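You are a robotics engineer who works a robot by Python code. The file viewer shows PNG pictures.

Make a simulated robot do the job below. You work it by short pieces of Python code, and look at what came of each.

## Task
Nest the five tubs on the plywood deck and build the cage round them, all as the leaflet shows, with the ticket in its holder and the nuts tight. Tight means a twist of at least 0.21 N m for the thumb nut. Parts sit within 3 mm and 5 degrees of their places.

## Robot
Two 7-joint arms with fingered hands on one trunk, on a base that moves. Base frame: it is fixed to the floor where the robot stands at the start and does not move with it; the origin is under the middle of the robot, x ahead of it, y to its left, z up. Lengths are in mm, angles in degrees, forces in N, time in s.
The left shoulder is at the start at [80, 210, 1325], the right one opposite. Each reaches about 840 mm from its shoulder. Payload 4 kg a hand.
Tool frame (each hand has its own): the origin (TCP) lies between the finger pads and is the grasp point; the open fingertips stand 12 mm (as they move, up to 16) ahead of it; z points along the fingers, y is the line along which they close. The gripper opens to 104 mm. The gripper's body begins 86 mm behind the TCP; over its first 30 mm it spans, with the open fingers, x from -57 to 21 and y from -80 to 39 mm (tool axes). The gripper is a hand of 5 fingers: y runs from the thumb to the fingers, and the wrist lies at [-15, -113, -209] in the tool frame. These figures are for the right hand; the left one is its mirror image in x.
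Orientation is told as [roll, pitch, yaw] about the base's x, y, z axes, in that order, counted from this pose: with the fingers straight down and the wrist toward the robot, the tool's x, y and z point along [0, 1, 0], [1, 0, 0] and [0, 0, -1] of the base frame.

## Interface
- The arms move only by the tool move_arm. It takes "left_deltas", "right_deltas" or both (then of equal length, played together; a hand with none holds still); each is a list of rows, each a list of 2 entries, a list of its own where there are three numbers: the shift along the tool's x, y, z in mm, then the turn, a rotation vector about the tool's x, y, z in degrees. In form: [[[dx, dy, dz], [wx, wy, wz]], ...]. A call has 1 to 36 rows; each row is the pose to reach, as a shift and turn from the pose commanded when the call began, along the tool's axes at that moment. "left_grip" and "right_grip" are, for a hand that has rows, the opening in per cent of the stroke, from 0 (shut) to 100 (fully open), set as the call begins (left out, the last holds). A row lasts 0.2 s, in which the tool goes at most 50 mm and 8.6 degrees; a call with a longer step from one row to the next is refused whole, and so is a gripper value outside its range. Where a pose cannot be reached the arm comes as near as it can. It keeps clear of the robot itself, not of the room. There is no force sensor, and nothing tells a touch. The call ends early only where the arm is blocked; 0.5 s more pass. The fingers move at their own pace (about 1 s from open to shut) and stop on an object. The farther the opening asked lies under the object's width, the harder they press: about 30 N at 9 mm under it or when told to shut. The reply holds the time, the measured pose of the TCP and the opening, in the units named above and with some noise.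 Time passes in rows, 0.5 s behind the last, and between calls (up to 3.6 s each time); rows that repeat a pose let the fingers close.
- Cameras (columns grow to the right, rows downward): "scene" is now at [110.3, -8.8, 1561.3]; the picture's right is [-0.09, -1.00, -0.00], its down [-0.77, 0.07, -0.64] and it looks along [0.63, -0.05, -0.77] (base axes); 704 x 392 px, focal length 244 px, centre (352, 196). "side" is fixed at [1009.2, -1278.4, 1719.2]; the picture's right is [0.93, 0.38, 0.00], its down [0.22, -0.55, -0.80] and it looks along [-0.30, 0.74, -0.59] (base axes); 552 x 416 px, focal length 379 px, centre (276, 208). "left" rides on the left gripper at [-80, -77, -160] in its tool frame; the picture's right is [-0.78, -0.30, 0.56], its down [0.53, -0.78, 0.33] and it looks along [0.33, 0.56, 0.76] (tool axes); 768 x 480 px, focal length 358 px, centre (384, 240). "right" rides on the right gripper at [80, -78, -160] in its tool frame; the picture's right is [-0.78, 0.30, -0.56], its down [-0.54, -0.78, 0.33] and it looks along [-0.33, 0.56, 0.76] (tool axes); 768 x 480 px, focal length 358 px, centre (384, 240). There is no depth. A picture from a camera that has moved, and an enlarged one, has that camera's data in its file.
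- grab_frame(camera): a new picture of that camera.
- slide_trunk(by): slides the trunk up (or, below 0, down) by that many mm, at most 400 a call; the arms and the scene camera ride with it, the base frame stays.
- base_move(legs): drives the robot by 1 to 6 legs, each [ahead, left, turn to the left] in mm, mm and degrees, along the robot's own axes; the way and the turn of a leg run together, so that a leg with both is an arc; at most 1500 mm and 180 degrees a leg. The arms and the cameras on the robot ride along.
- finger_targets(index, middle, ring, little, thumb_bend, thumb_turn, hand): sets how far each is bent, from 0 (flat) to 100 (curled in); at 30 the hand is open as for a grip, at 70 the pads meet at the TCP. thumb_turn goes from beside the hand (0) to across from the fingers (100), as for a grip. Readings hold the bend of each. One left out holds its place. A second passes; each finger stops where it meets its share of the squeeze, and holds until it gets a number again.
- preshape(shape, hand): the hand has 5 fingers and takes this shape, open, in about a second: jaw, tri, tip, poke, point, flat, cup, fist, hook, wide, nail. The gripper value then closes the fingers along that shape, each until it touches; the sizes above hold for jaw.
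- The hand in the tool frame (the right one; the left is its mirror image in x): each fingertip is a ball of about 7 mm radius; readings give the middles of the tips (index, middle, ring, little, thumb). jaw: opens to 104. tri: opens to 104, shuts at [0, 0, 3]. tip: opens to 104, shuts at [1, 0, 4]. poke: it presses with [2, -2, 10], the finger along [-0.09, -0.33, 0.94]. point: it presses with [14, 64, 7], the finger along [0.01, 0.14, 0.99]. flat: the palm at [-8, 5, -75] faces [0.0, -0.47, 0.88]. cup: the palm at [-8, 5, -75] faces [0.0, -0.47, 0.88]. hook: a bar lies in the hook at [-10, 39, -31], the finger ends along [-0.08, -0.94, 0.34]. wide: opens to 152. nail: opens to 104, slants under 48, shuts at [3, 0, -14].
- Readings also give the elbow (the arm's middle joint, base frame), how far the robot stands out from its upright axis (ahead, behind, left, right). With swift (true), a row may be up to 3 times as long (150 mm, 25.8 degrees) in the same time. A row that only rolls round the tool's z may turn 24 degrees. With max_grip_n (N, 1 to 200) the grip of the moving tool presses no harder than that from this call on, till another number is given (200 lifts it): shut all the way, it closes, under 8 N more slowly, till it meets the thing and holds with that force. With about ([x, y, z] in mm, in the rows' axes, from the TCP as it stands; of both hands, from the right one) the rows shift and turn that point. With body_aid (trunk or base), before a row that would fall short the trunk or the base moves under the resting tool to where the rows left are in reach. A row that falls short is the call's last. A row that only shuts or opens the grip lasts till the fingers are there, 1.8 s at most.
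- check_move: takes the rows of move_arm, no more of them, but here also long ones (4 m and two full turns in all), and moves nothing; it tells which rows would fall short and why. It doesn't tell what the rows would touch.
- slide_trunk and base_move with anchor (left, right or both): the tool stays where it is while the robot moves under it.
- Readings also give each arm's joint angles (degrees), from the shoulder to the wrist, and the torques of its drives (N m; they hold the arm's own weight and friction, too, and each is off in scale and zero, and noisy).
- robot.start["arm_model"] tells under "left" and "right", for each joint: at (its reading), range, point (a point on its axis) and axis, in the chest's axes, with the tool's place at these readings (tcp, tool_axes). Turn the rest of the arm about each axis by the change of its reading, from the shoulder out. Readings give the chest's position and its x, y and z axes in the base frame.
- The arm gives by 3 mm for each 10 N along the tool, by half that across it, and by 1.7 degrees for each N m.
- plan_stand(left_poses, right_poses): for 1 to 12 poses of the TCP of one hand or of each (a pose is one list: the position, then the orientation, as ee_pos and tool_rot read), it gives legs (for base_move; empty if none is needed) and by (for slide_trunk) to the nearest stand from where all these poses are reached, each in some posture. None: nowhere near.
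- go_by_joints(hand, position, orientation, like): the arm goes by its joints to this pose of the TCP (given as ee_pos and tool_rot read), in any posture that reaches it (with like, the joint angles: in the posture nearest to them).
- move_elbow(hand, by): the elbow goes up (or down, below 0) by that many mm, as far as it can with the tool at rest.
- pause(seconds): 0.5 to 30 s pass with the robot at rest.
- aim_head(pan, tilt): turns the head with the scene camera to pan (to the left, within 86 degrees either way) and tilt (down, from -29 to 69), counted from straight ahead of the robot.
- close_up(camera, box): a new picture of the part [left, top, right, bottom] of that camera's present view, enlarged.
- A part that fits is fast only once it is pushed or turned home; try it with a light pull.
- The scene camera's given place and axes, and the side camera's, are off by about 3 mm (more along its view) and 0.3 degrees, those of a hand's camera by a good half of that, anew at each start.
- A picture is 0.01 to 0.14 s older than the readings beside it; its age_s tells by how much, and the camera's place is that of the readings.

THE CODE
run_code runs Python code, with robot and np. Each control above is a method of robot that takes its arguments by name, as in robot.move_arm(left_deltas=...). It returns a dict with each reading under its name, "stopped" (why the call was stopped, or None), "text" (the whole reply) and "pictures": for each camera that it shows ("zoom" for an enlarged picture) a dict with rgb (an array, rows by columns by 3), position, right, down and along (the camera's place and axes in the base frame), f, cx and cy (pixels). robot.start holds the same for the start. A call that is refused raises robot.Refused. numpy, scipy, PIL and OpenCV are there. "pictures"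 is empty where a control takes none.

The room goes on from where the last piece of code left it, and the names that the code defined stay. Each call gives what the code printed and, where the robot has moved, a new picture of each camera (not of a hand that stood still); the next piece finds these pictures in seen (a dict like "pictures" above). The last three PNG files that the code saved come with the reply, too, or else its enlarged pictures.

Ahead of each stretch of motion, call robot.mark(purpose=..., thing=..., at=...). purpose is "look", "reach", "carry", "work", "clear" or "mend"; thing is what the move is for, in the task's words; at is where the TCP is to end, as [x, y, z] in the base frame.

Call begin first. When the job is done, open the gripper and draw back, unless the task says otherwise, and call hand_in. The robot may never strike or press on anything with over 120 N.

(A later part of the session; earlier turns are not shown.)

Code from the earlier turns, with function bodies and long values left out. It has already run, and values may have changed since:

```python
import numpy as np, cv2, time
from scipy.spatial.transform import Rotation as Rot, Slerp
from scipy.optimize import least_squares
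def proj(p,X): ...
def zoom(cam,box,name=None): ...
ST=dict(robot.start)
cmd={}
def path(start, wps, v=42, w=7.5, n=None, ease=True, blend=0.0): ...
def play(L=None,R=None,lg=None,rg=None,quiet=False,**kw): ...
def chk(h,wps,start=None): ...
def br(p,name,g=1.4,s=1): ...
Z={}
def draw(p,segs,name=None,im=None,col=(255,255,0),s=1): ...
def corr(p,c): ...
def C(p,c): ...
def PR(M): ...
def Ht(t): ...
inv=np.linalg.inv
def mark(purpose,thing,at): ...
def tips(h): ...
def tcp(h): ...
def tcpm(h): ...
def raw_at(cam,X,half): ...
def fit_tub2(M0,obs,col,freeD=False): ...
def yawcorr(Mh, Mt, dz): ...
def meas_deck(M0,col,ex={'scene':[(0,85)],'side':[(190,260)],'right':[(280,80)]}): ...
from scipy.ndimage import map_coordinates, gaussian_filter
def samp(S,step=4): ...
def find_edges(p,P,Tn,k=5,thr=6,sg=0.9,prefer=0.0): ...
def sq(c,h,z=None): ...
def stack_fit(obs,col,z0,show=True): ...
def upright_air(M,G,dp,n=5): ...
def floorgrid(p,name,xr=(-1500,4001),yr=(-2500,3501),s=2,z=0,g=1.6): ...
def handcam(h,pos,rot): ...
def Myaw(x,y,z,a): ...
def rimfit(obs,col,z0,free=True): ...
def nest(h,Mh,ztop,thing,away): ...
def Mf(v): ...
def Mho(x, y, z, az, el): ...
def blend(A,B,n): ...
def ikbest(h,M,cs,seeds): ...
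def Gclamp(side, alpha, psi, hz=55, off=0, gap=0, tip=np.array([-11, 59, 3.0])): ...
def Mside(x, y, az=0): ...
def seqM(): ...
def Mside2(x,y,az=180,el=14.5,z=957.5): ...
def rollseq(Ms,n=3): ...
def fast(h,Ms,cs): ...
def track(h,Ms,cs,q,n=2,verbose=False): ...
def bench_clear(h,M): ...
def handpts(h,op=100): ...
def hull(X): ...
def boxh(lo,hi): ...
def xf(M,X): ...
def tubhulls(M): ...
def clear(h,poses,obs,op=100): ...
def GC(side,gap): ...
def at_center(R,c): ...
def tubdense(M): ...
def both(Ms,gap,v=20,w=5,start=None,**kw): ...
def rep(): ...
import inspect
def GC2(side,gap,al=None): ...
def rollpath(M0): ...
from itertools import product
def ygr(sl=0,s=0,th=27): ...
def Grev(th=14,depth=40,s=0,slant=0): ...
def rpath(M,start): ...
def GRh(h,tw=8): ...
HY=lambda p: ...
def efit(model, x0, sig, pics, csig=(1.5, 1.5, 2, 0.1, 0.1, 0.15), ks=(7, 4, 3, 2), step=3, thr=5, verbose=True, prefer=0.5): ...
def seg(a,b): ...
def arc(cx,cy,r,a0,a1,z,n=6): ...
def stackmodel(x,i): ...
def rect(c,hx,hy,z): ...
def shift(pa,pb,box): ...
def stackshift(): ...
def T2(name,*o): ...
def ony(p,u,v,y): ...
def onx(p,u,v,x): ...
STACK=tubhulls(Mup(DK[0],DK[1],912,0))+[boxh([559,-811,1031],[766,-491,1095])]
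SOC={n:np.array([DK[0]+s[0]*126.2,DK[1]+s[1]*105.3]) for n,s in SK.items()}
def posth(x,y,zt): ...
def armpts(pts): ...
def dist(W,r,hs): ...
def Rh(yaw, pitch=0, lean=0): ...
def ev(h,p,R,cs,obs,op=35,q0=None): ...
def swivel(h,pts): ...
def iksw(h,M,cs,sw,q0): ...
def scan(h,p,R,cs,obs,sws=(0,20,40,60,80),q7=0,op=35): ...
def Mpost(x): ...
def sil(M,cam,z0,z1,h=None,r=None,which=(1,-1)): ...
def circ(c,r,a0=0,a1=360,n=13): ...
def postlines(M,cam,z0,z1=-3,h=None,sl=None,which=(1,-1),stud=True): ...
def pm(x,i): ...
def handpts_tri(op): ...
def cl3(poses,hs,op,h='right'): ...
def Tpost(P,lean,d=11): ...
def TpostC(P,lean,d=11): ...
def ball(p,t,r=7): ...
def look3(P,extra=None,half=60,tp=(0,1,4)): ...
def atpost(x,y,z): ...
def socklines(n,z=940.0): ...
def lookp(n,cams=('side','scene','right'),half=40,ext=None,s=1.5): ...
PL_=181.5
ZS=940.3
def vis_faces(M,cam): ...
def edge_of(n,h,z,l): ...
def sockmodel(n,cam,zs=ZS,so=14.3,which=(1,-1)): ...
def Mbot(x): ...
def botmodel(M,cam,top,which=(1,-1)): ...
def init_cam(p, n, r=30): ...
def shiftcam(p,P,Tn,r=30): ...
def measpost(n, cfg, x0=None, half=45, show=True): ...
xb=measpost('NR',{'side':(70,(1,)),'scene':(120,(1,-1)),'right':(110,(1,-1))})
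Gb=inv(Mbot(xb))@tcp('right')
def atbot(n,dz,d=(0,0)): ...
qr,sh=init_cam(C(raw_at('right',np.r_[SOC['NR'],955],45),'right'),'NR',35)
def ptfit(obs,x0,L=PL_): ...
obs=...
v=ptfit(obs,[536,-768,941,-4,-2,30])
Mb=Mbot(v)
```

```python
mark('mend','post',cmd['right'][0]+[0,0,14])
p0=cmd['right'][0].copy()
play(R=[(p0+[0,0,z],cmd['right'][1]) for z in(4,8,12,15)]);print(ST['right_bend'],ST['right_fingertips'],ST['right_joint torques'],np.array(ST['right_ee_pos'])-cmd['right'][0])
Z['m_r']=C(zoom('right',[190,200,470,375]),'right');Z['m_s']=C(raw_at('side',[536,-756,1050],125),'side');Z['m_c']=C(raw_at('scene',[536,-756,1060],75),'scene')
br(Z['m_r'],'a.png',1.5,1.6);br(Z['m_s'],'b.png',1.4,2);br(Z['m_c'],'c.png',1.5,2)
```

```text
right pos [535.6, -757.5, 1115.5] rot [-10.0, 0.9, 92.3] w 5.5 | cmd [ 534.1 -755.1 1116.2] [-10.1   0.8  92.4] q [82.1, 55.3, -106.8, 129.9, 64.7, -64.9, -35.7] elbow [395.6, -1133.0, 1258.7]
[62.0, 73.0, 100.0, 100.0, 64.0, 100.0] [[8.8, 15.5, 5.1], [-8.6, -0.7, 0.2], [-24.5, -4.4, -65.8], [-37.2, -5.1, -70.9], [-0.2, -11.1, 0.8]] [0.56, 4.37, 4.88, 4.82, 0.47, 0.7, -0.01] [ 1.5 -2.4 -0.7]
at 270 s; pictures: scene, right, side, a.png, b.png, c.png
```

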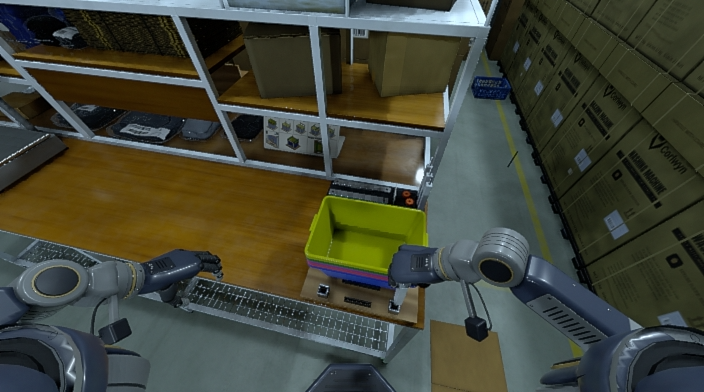

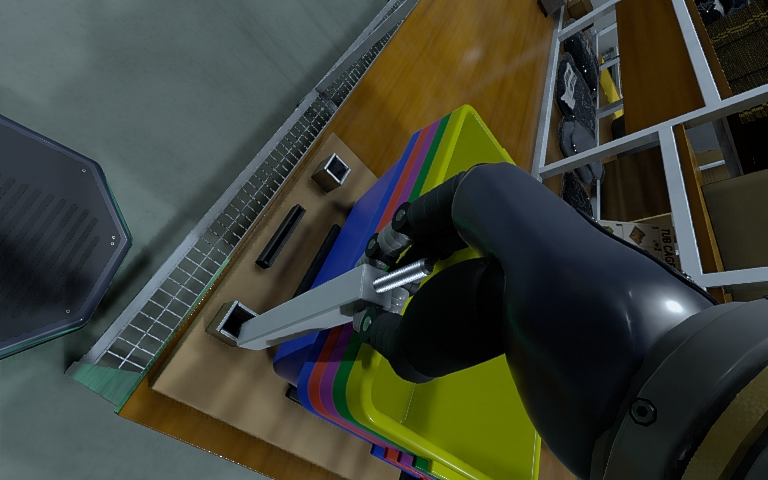

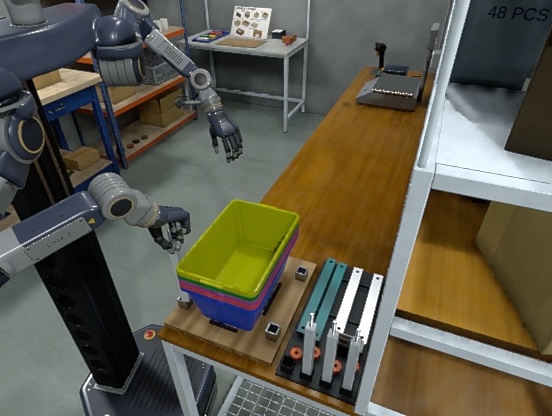

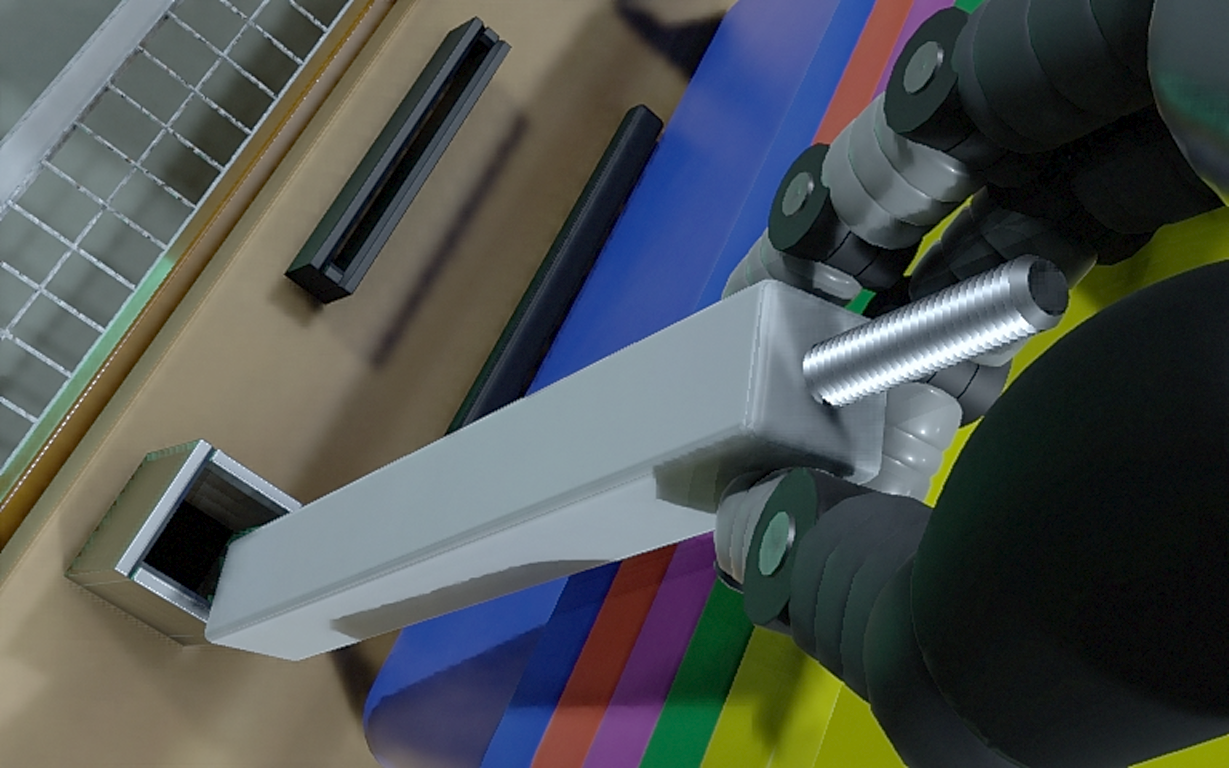

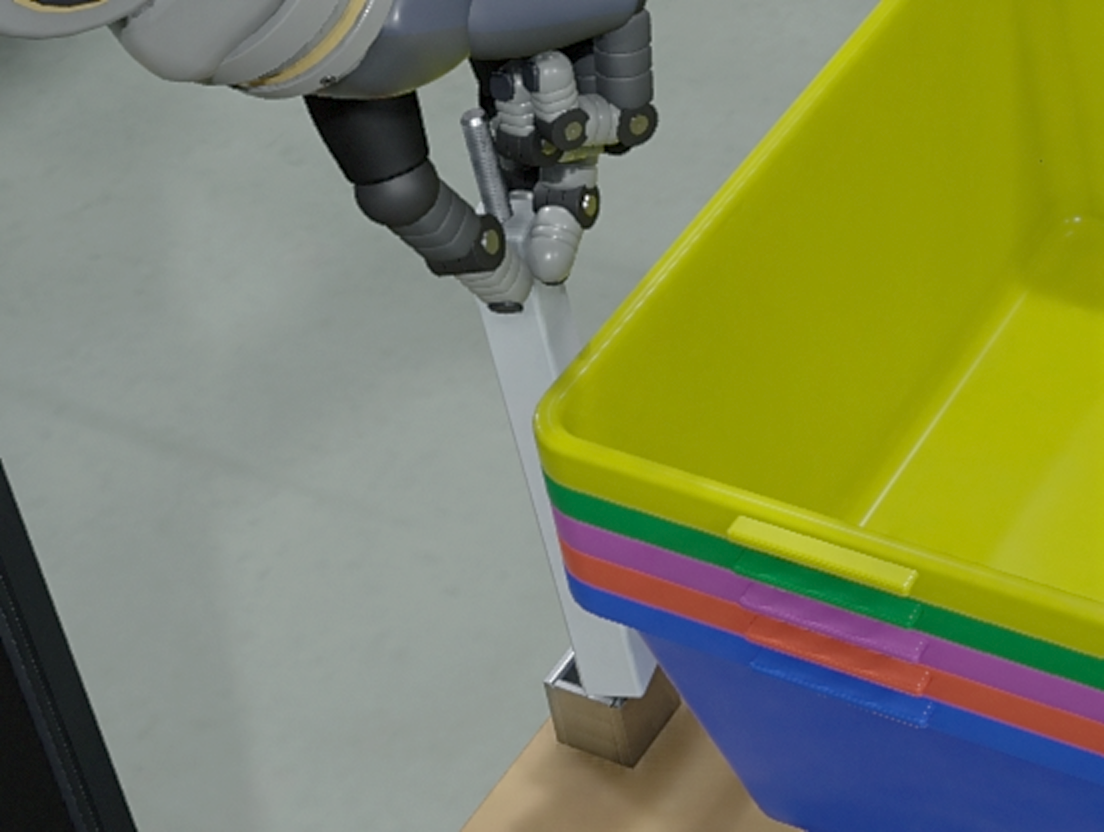

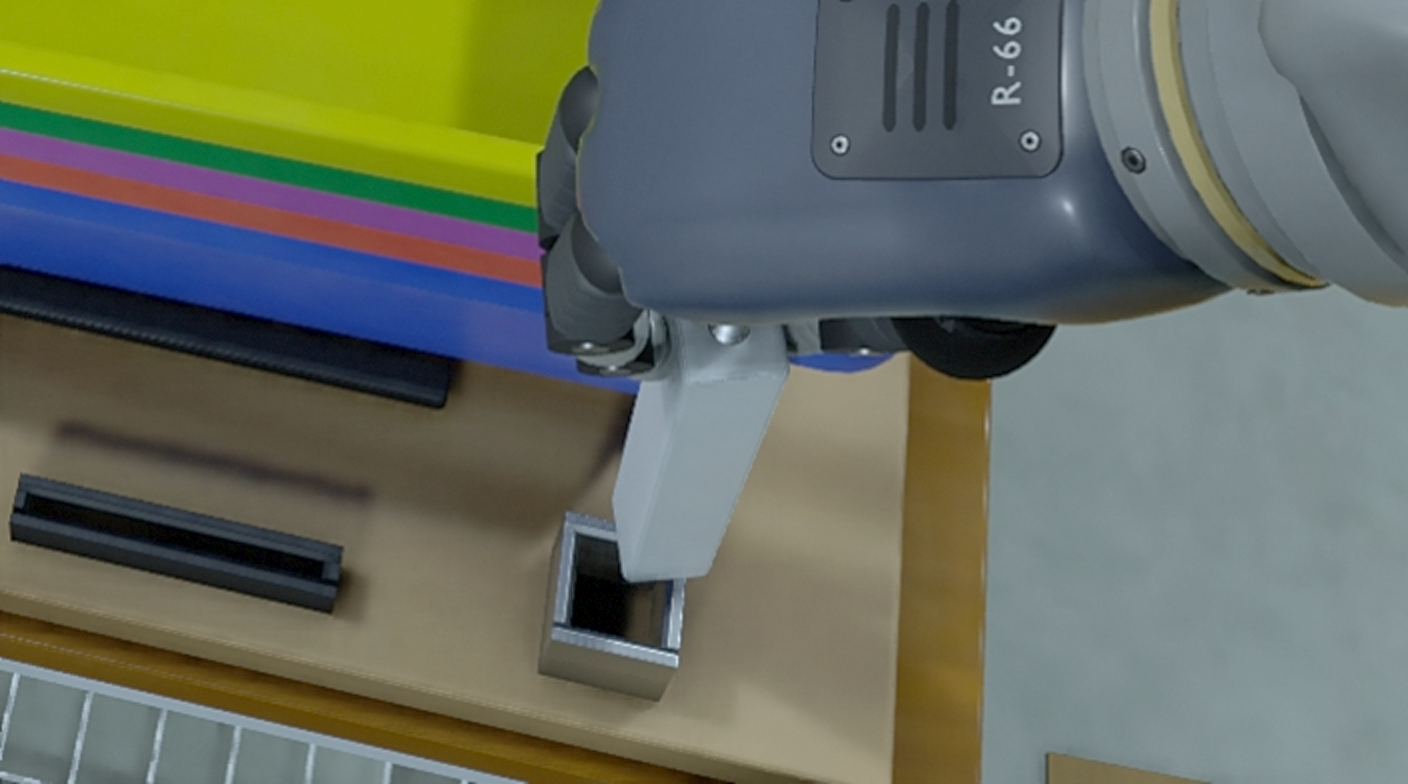

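```python
obs=[(Z['m_r'],1.6,[((-1,1,1),(768,282)),((-1,-1,1),(747,428)),((1,-1,1),(878,480)),((-1,1,0),(231,540)),((-1,-1,0),(208,640)),((1,-1,0),(297,659))]),
     (Z['m_c'],2,[((-1,1,1),(683,383)),((-1,-1,1),(786,372)),((-1,1,0),(624,580)),((-1,-1,0),(708,574)),((1,1,0),(613,501))]),
     (Z['m_s'],2,[((-1,-1,0),(584,692)),((1,-1,0),(641,697))])]
v=ptfit(obs,[536,-768,941,-4,-2,30]);print(v.round(1));Mb=Mbot(v)
print('top',xf(Mb,[0,0,PL_]));print('tips in post frame',(xf(inv(Mb),tips('right'))-[0,0,PL_]).round(1).tolist())
pr=C(raw_at('right',np.r_[SOC['NR'],935],30),'right');br(pr,'a.png',1.5,2)
pc=C(raw_at('scene',np.r_[SOC['NL'],935],30),'scene');br(pc,'b.png',1.5,2)
pl=raw_at('left',np.r_[SOC['NL'],935],30);br(pl,'c.png',1.5,2)
```

```text
[-0.4 -1.4  0.1  1.5 -0.2 -0.9  1.1  1.  -1.2 -0.4  1.2  0.6 -0.2 -1.3  0.8  0.2  0.2  1.9 -0.6  1.8 -0.5 -2.2 -0.2  1.   0.2 -0.8  0.5  0.2  0.  -0.6  0.3
 -0.7  0.1  0.7 -0.2]
[ 546.1 -761.5  943.1   -5.3   -4.9   15.4    0.7    0.3    0.    -0.9    0.5   -1.     0.2    1.1   -0.2]
top [ 526.8 -749.4 1123.2]
tips in post frame [[1.0, 7.9, -14.0], [13.9, -12.0, -8.7], [23.1, -21.7, 57.9], [34.9, -25.5, 63.8], [3.4, -20.2, -10.5]]
at 270 s; pictures: a.png, b.png, c.png
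```

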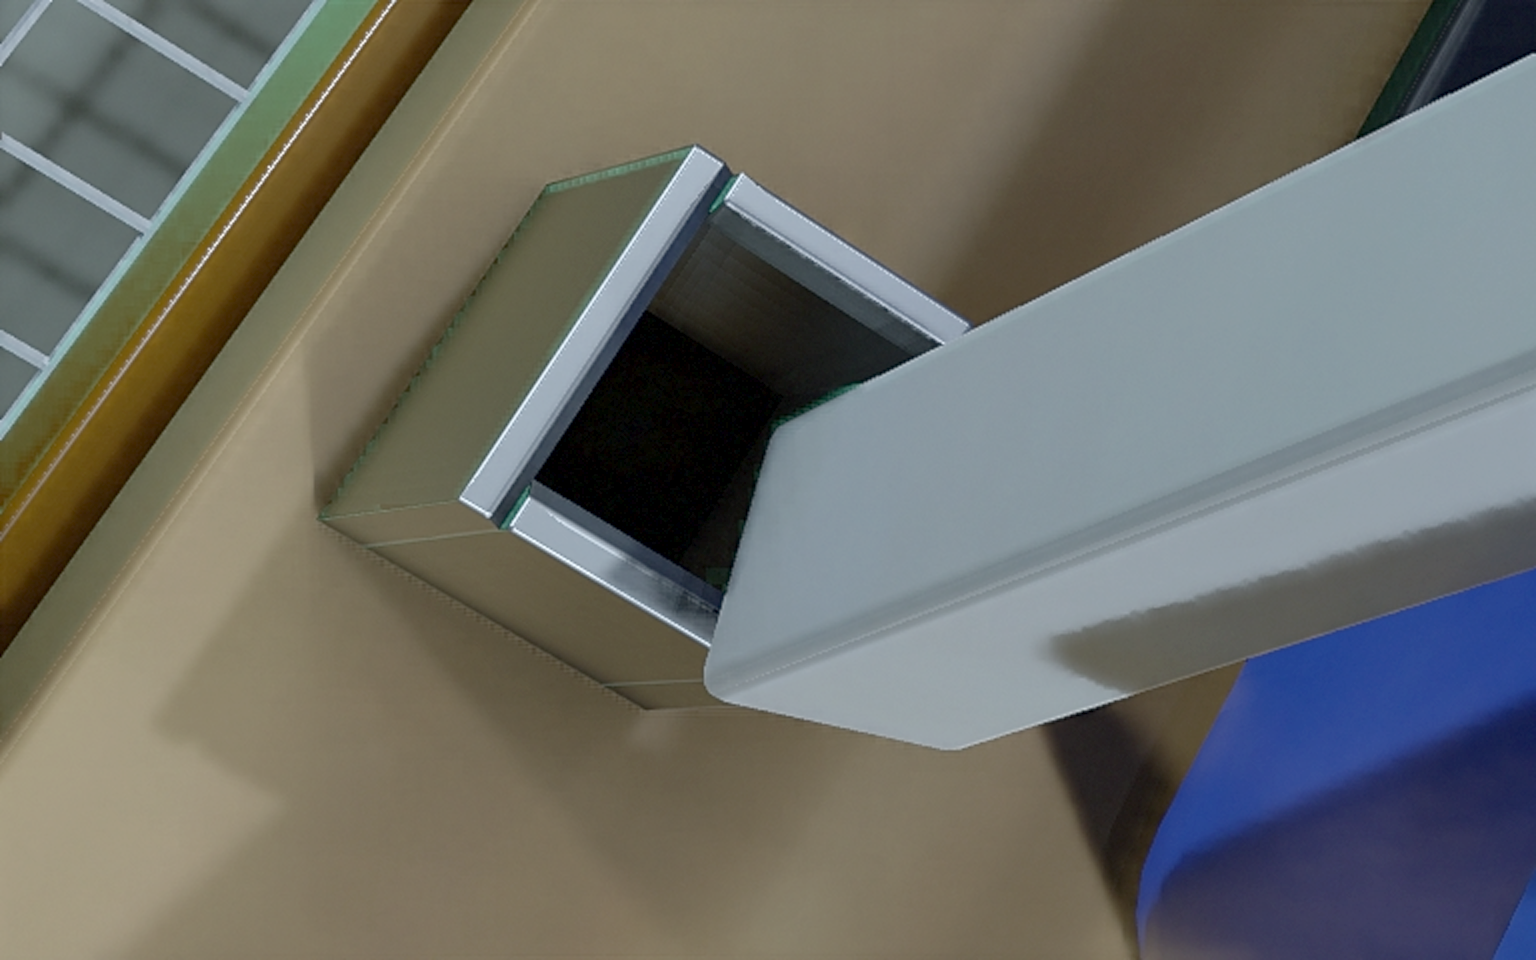

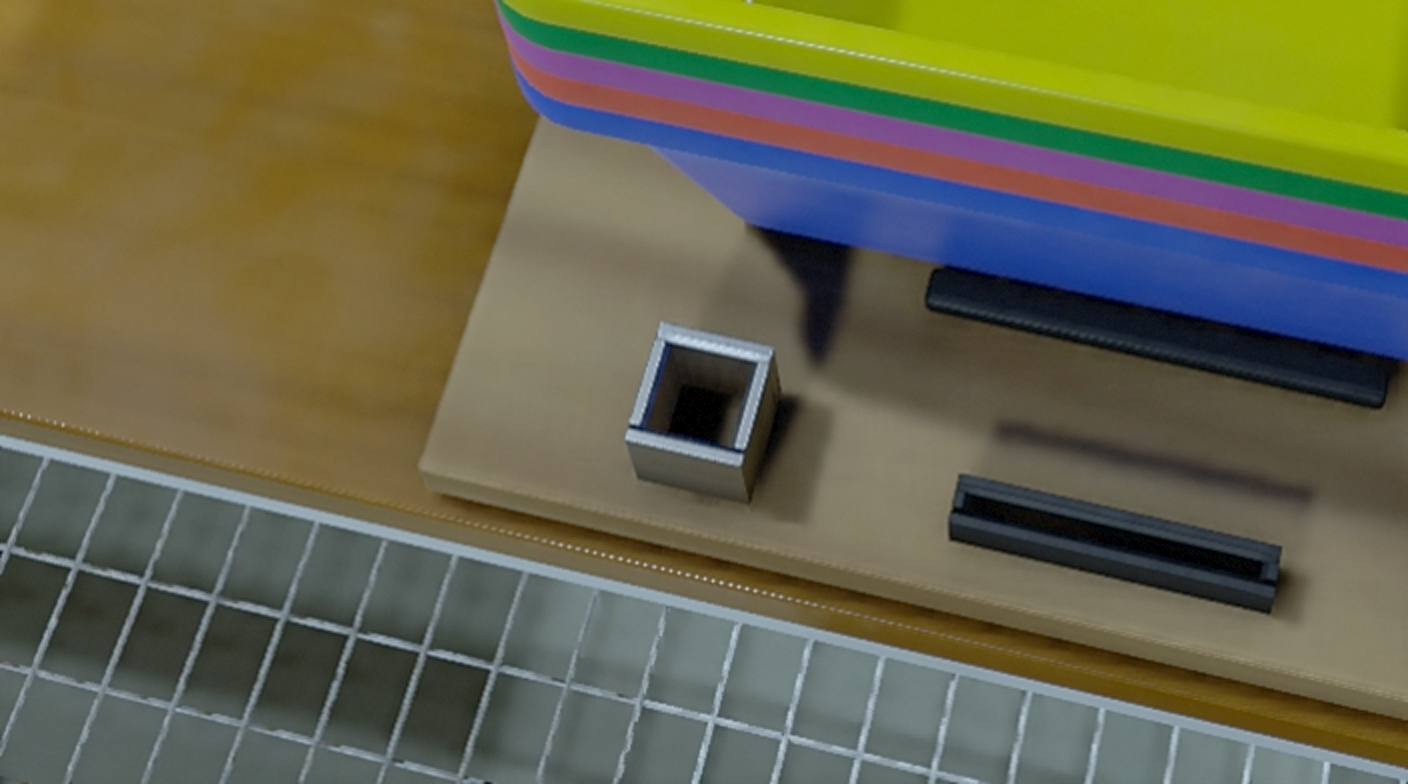

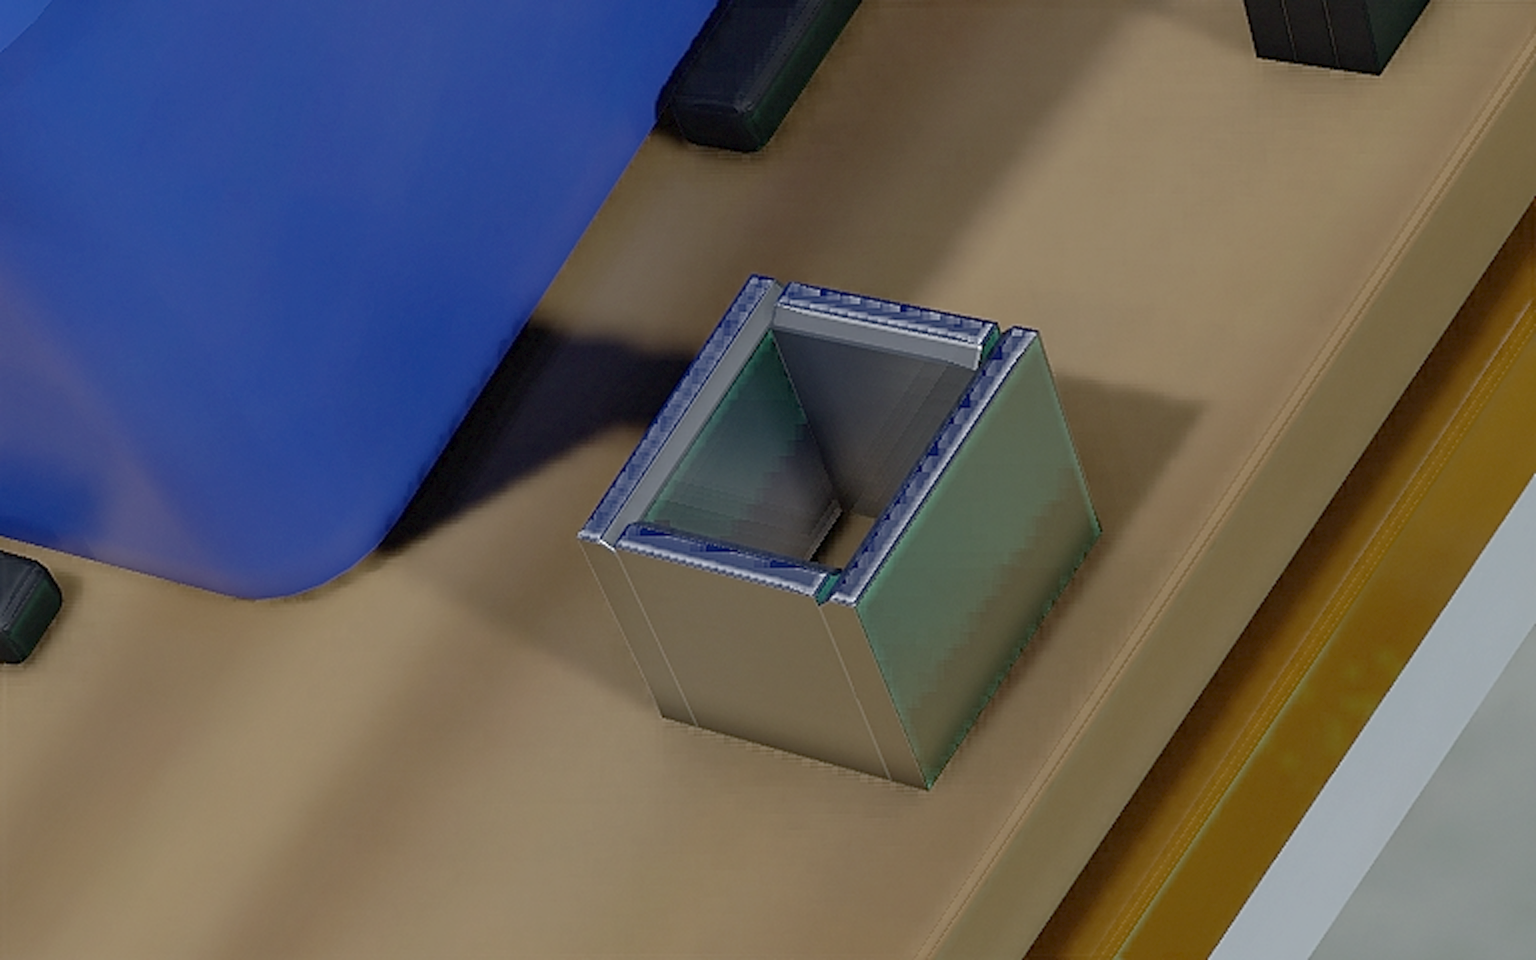

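```python
def res(v):
    so,zs,si,zi=v[:4];o=[]
    for k,(p,n,pts) in enumerate([(pr,'NR',[((-1,1,'t'),(695,145)),((-1,-1,'t'),(460,499)),((1,1,'t'),(970,326)),((-1,1,'b'),(547,184)),((-1,-1,'b'),(319,518)),((1,-1,'b'),(648,710))]),
        (pl,'NL',[((1,1,'t'),(579,539)),((-1,1,'t'),(857,606)),((-1,-1,'t'),(1038,331)),((1,-1,'t'),(752,276)),((1,1,'b'),(663,717)),((-1,1,'b'),(930,790)),((-1,-1,'b'),(1102,533)),((1,-1,'i'),(774,327)),((-1,-1,'i'),(977,366))])]):
        q=corr(p,v[4+6*k:10+6*k])
        for (a,b,t),uv in pts:
            h,z={'t':(so,zs),'b':(so,909.5),'i':(si,zi)}[t];o+=list((proj(q,[SOC[n][0]+a*h,SOC[n][1]+b*h,z])-np.array(uv)/2)/1.)
    return np.r_[o,v[4:]/np.tile([3,3,2,.1,.1,.4],2),(zs-zi-1.7)]
f=least_squares(res,np.r_[14.3,940,10.5,938,np.zeros(12)]);print(f.x.round(2).tolist(),f.fun.round(1).tolist())
SO,ZS=f.x[:2]
def hidden(P,cam,M,L=181):
    # points hidden behind the post
    hl=cv2.convexHull(proj(cam,xf(M,np.vstack([sq([0,0,0],10.8),sq([0,0,L],10.8)]))).astype('float32'));uv=proj(cam,P)
    return np.array([cv2.pointPolygonTest(hl,(float(u),float(v)),False)>=0 for u,v in uv])
def sockmodel(n,cam,Mp=None,side_cut=False):
    M=Ht([*SOC[n],0]);out=sil(M,cam,911,ZS-2,SO,.1);vf=vis_faces(M,cam)
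    for f in((1,0),(-1,0),(0,1),(0,-1)):
        c=np.array(cam['position'])[:2]-SOC[n];steep=(c@f-SO)/(cam['position'][2]-ZS)
        if f in vf: out.append(xf(M,edge_of(f,SO,909.5,13)))
        if f not in vf or steep>.25: out.append(xf(M,edge_of(f,SO-.1,ZS-.1,10)))
    if Mp is None: return out
    o2=[]
    for S in out:
        t=np.linspace(0,1,12)[:,None];P=S[0]+(S[1]-S[0])*t;k=np.where(~hidden(P,cam,Mp))[0]
        for run in np.split(k,np.where(np.diff(k)>1)[0]+1):
            if len(run)>1: o2.append(P[[run[0],run[-1]]])
    return o2
def measpost(n,cfg,x0=None,half=45,show=True,ks=(8,5,3,2)):
    M=tcp('right')@inv(Gb);x0=np.r_[M[:3,3],Rot.from_matrix(M[:3,:3]).as_euler('xyz',degrees=True)] if x0 is None else np.array(x0,float)
    pics=[];S=np.r_[SOC[n],955];SM=[];cf=list(cfg.values())
    for c,k in zip(cfg,cf):
        p=C(raw_at(c,S,half),c);sm=sockmodel(n,p,Mbot(x0));Ps=[samp(s_,1.) for s_ in sm]
        q,sh=shiftcam(p,np.vstack([a for a,b in Ps]),np.vstack([b for a,b in Ps]),r=int(min(40,(1.2 if c=='side' else 5)*p['f']/np.linalg.norm(S-p['position']))));pics.append(q);SM.append(sm);print(c,sh,end=' ')
    # coarse search of the foot's place
    G_=[];
    for p in pics:
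        g=gaussian_filter(255*(p['rgb']/255.)**(1/1.4),(1.6,1.6,0));gy,gx=np.gradient(g,axis=(0,1));G_.append((gx,gy))
    PT=[]
    for p,k in zip(pics,cf):
        Ps=[samp(s_,1.5) for s_ in botmodel(Mbot(x0),p,min(35,k[0]),k[1])];P=np.vstack([a for a,b in Ps]);Tn=np.vstack([b for a,b in Ps]);uv=proj(p,P);t=proj(p,P+Tn*.5)-uv;t/=np.linalg.norm(t,axis=1)[:,None];PT.append((P,np.c_[-t[:,1],t[:,0]]))
    best=(-1,None)
    for d in product(np.arange(-4,4.1,.5),np.arange(-4,4.1,.5),np.arange(-3,3.1,1.)):
        s=0
        for p,(P,nr),(gx,gy) in zip(pics,PT,G_):
            uv=proj(p,P+d);i=np.clip(uv[:,0].astype(int),0,gx.shape[1]-1);j=np.clip(uv[:,1].astype(int),0,gx.shape[0]-1)
            s+=np.minimum(np.linalg.norm(gx[j,i]*nr[:,:1]+gy[j,i]*nr[:,1:],axis=1),5).mean()
        if s>best[0]: best=(s,d)
    x0=x0+np.r_[best[1],0,0,0];print('coarse',np.round(best[1],1))
    mod=lambda x,i:SM[i]+botmodel(Mbot(x),pics[i],*cf[i])
    x,pp,sd=efit(mod,x0,[2,2,2,1.5,1.5,5],pics,csig=(.7,.7,2,.03,.03,.15),ks=ks,step=1.2,thr=3)
    print('bottom rel',(x[:3]-[*SOC[n],ZS]).round(2).tolist(),'rot',x[3:6].round(2).tolist(),'sd',sd.round(2).tolist())
    if show:
        for i,(p,nm) in enumerate(zip(pp,'abc')): draw(p,mod(x,i),nm+'.png',s=1.5)
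    return x
CFG={'side':(40,(1,)),'scene':(120,(1,-1)),'right':(110,(1,-1))}
xb=measpost('NR',CFG,x0=v[:6]+[0,0,2,0,0,0])
```

```text
[14.35, 938.55, 10.45, 937.59, 5.31, 5.71, -2.67, 0.01, 0.09, 1.04, -2.09, 1.02, 3.11, 0.03, -0.04, -0.09] [-7.2, 0.5, -1.8, -3.1, 12.1, 8.1, -3.6, 2.6, 1.8, -0.8, -1.1, -6.9, 0.4, -0.4, -0.3, 0.4, 0.9, 0.8, 1.0, 0.3, 0.3, -0.5, -0.6, -0.5, 0.2, -1.3, -2.0, -0.3, -0.0, 1.3, 1.8, 1.9, -1.3, 0.1, 0.9, 2.6, -0.7, 0.3, 1.6, 0.3, -0.4, -0.2, -0.7]
side [0. 0.] scene [-0.5  0. ] right [-3.2 -2.6] coarse [ 2.5 -1.5  0. ]
n [102, 248, 262] of [160, 327, 310] med px 0.18 cam [[-0.09, 0.14, 0.05, -0.0, -0.0, -0.04], [0.1, -0.38, 1.07, 0.01, 0.01, -0.21], [0.84, -0.04, -1.22, 0.0, 0.0, 0.01]]
bottom rel [11.98, -6.85, 7.62] rot [-5.29, -4.85, 15.12] sd [0.09, 0.09, 0.26, 0.08, 0.12, 0.49]
at 270 s; pictures: a.png, b.png, c.png
```

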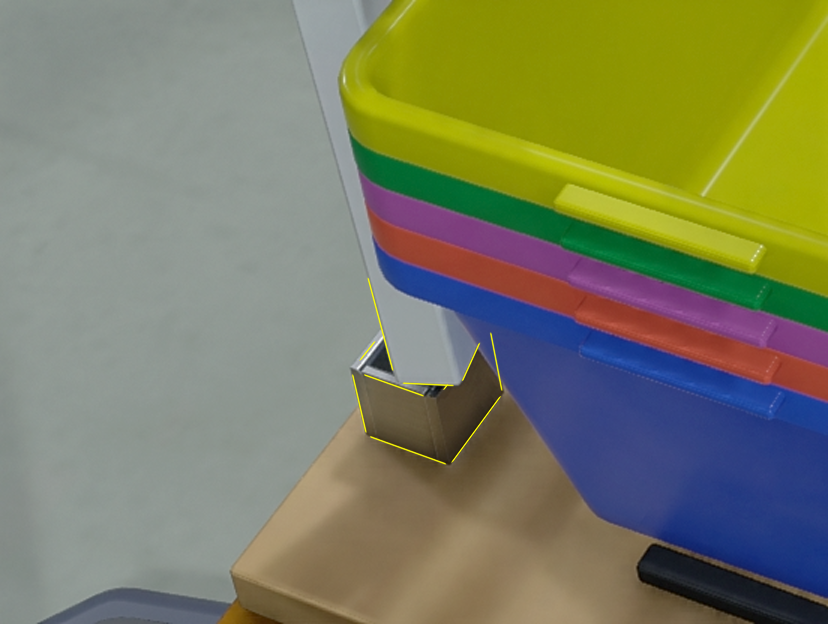

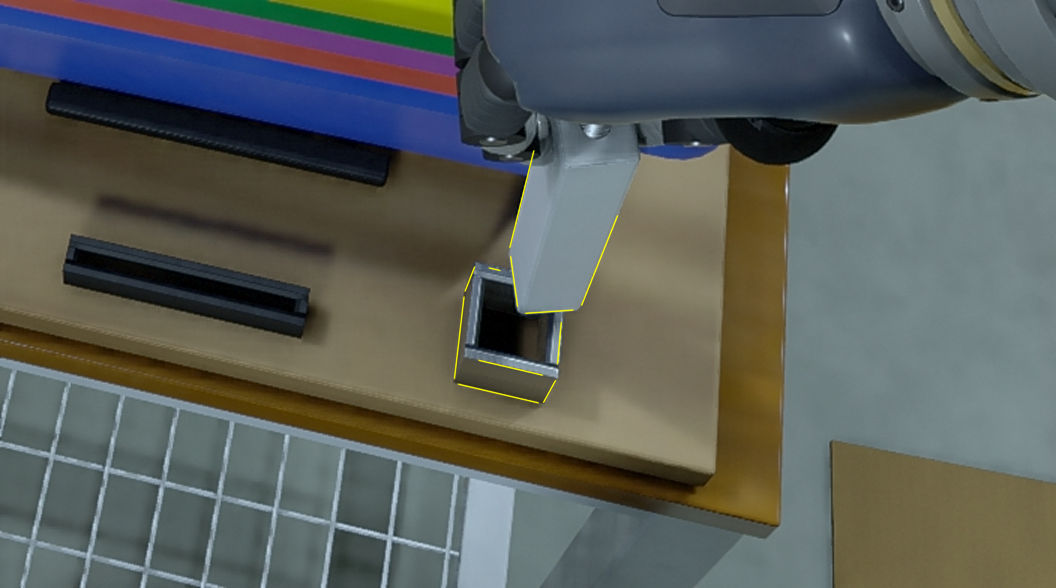

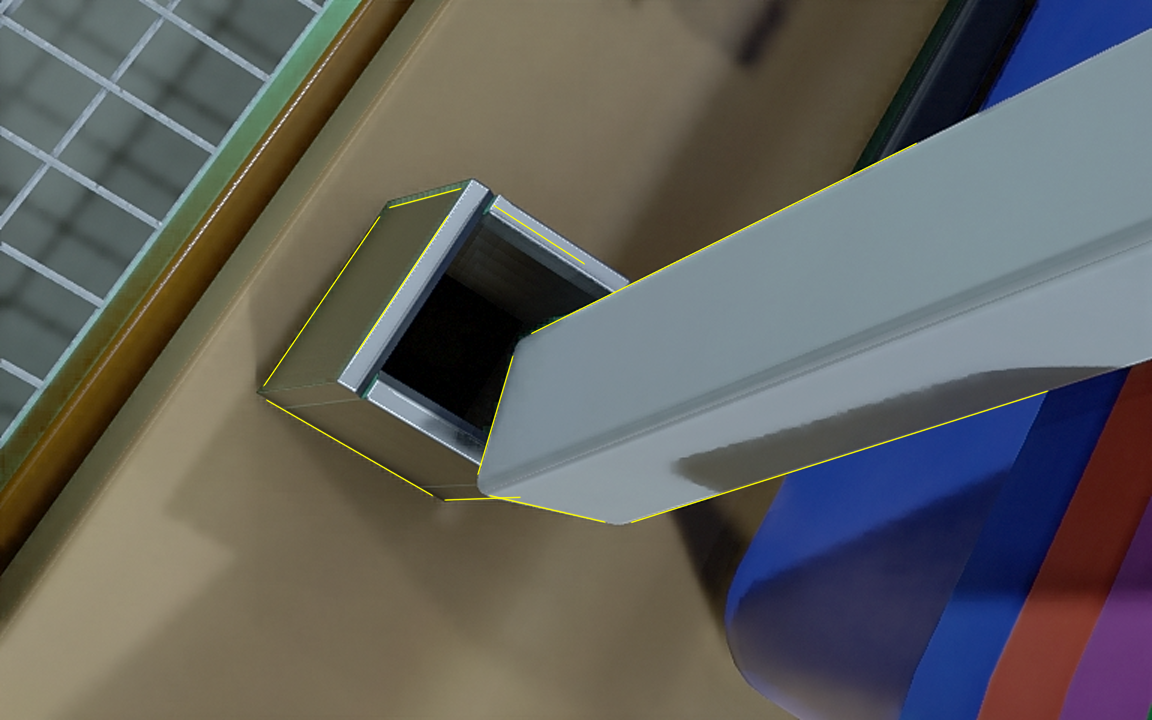

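```python
def res(v):
    so,zs,si,zi=v[:4];o=[]
    for k,(p,n,pts) in enumerate([(pr,'NR',[((-1,1,'t'),(695,145)),((-1,-1,'t'),(460,499)),((-1,1,'b'),(547,184)),((-1,-1,'b'),(319,518)),((1,-1,'b'),(648,710))]),
        (pl,'NL',[((1,1,'t'),(579,539)),((-1,1,'t'),(857,606)),((-1,-1,'t'),(1038,331)),((1,-1,'t'),(752,276)),((1,1,'b'),(663,717)),((-1,1,'b'),(930,790)),((-1,-1,'b'),(1102,533)),((1,-1,'i'),(774,327)),((-1,-1,'i'),(977,366))])]):
        q=corr(p,v[4+6*k:10+6*k])
        for (a,b,t),uv in pts:
            h,z={'t':(so,zs),'b':(so,909.5),'i':(si,zi)}[t];o+=list((proj(q,[SOC[n][0]+a*h,SOC[n][1]+b*h,z])-np.array(uv)/2)/1.)
    return np.r_[o,v[4:]/np.tile([3,3,2,.1,.1,.4],2),(zs-zi-1.7)]
f=least_squares(res,np.r_[14.3,940,10.5,938,np.zeros(12)]);print(f.x.round(2).tolist(),f.fun.round(1).tolist())
SO,ZS=f.x[:2]
xb=measpost('NR',CFG,x0=xb)
```

```text
[14.52, 939.18, 10.55, 938.07, 1.78, 3.84, 2.37, -0.0, 0.03, -0.0, -4.11, 2.02, -0.88, 0.01, -0.02, -0.04] [0.3, 0.0, -0.2, 0.3, 0.3, 0.5, 0.1, 0.3, -0.5, -1.2, -0.0, -0.6, -0.3, 0.2, 1.0, 0.2, 0.7, -0.3, 0.3, 0.2, -0.2, 0.3, 0.6, -0.9, -2.1, -0.3, -0.1, 1.3, 0.6, 1.3, 1.2, -0.0, 0.3, -0.0, -1.4, 0.7, -0.4, 0.1, -0.2, -0.1, -0.6]
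side [0. 0.] scene [-1.9  1. ] right [-1.6 -3. ] coarse [-0.5 -0.5 -3. ]
n [103, 267, 213] of [153, 330, 295] med px 0.14 cam [[-0.11, 0.32, 0.04, -0.01, -0.0, -0.05], [-0.54, -0.12, 0.16, 0.0, -0.01, -0.06], [1.58, -0.17, -0.49, 0.0, 0.02, -0.0]]
bottom rel [11.83, -6.93, 6.4] rot [-5.24, -4.9, 15.39] sd [0.1, 0.09, 0.27, 0.09, 0.12, 0.51]
at 270 s; pictures: a.png, b.png, c.png
```

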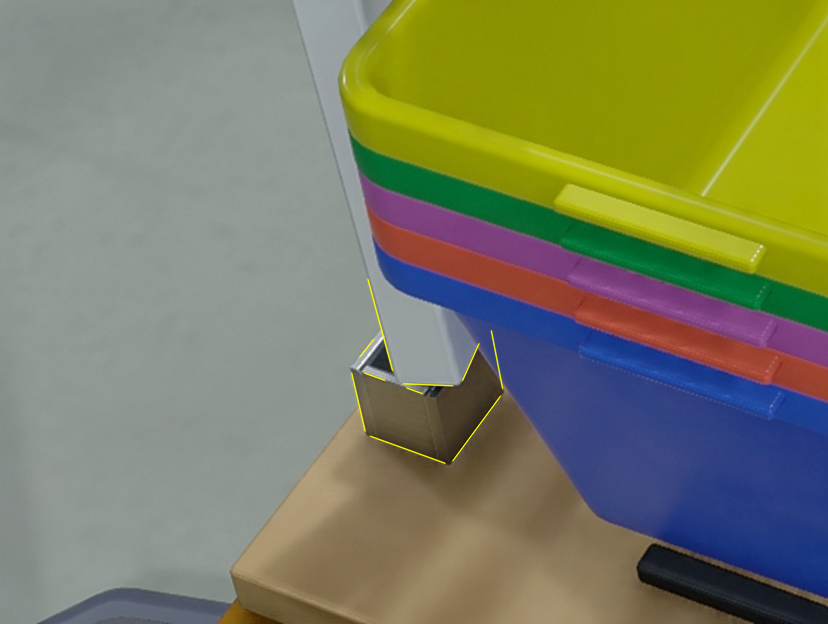

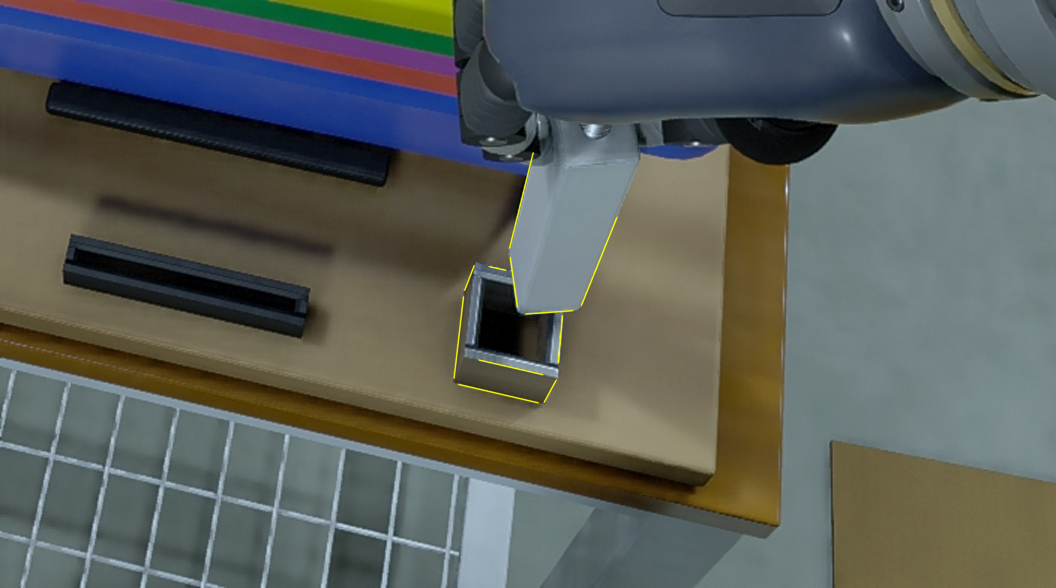

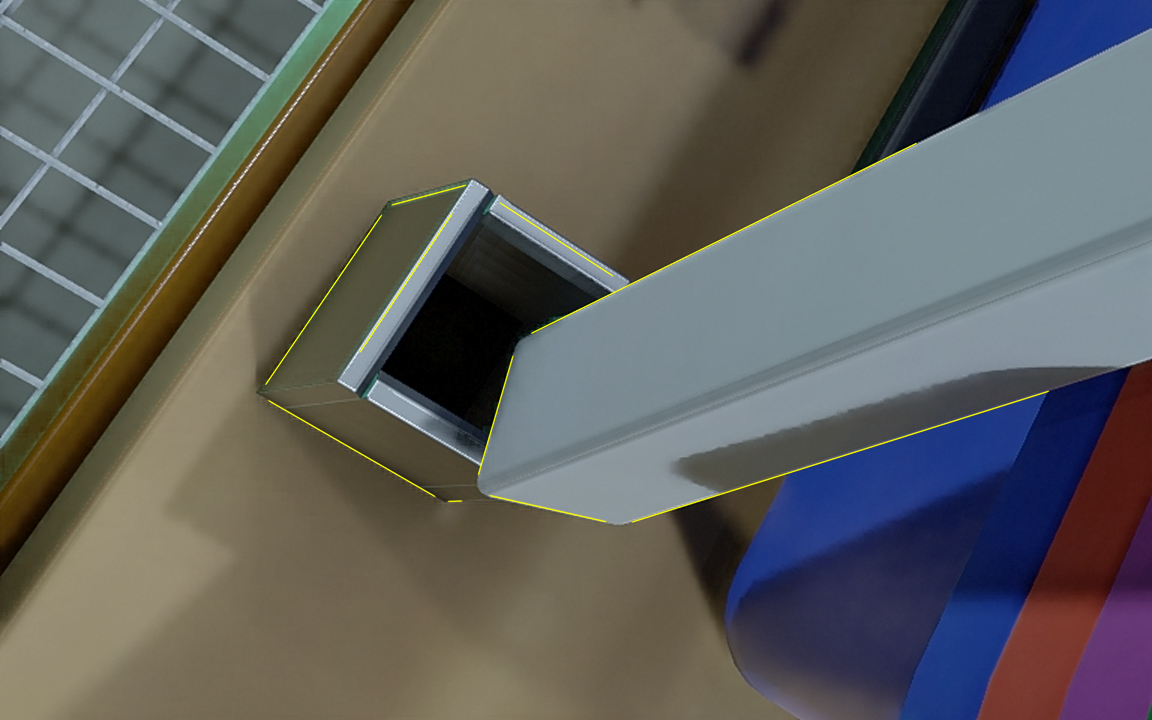

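```python
src=inspect.getsource(measpost).replace('csig=(.7,.7,2,.03,.03,.15)','csig=(1.5,1.5,2.5,.15,.15,.2)');exec(src)
xb=measpost('NR',CFG,x0=xb,show=False)
Gb=inv(Mbot(xb))@tcp('right')
mid=Mbot(np.r_[(xb[:2]+SOC['NR'])/2,ZS+11,xb[3:6]/2])@Gb
W=[PR(mid),atbot('NR',10),atbot('NR',6)]
r=chk('right',W+[atbot('NR',-30)])
print(cl3([atbot('NR',z) for z in(6,-10,-20,-30)],STACK,10))
if 'every row' in r['text']:
    play(R=path(cmd['right'],W[:2],v=10,w=4)+[atbot('NR',7.5),atbot('NR',6)]);print(ST['right_bend'],ST['right_fingertips'],np.array(ST['right_ee_pos'])-cmd['right'][0])
    xb=measpost('NR',CFG)
```

```text
side [0. 0.] scene [-1.9  1. ] right [-1.6 -3. ] coarse [-0.5 -0.5 -1. ]
n [108, 263, 225] of [152, 328, 295] med px 0.13 cam [[-0.16, 0.56, 0.54, 0.0, -0.01, -0.07], [-0.9, -0.37, 0.19, -0.02, 0.0, -0.12], [1.11, 0.2, -0.51, 0.03, 0.13, -0.04]]
bottom rel [12.07, -7.08, 6.77] rot [-5.33, -4.84, 15.37] sd [0.1, 0.1, 0.27, 0.12, 0.17, 0.59]
every row is in reach
right fingertips at the last pose, as now bent (base frame): [[534.0, -745.0, 1075.0], [548.0, -764.0, 1080.0], [557.0, -774.0, 1147.0], [568.0, -777.0, 1153.0], [537.0, -772.0, 1078.0]]
[12, 1, 1, 0]
right pos [539.3, -761.7, 1114.8] rot [-4.3, -3.1, 77.4] w 5.4 | cmd [ 539.1 -760.4 1116.2] [-4.2 -3.3 77.2] q [89.8, 51.8, -109.3, 130.4, 61.6, -63.2, -25.6] elbow [355.3, -1131.0, 1246.9]
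[62.0, 72.0, 100.0, 100.0, 64.0, 100.0] [[8.8, 15.5, 5.1], [-10.1, -0.2, 0.5], [-24.5, -4.4, -65.8], [-37.2, -5.1, -70.9], [-0.2, -11.1, 0.8]] [ 0.2 -1.3 -1.4]
side [0. 0.] scene [-1.4  1. ] right [-4.2 -1.4] coarse [-4.  1. -1.]
n [125, 246, 244] of [171, 320, 299] med px 0.13 cam [[-0.32, 0.2, -0.32, 0.02, -0.01, -0.14], [-0.64, -0.68, 0.28, -0.01, 0.02, -0.14], [0.61, 0.13, -1.14, 0.03, -0.0, 0.03]]
bottom rel [-6.95, 0.06, 6.59] rot [-0.51, 2.51, -0.31] sd [0.1, 0.09, 0.33, 0.11, 0.18, 0.44]
at 272 s; pictures: scene, right, side, a.png, b.png, c.png
```

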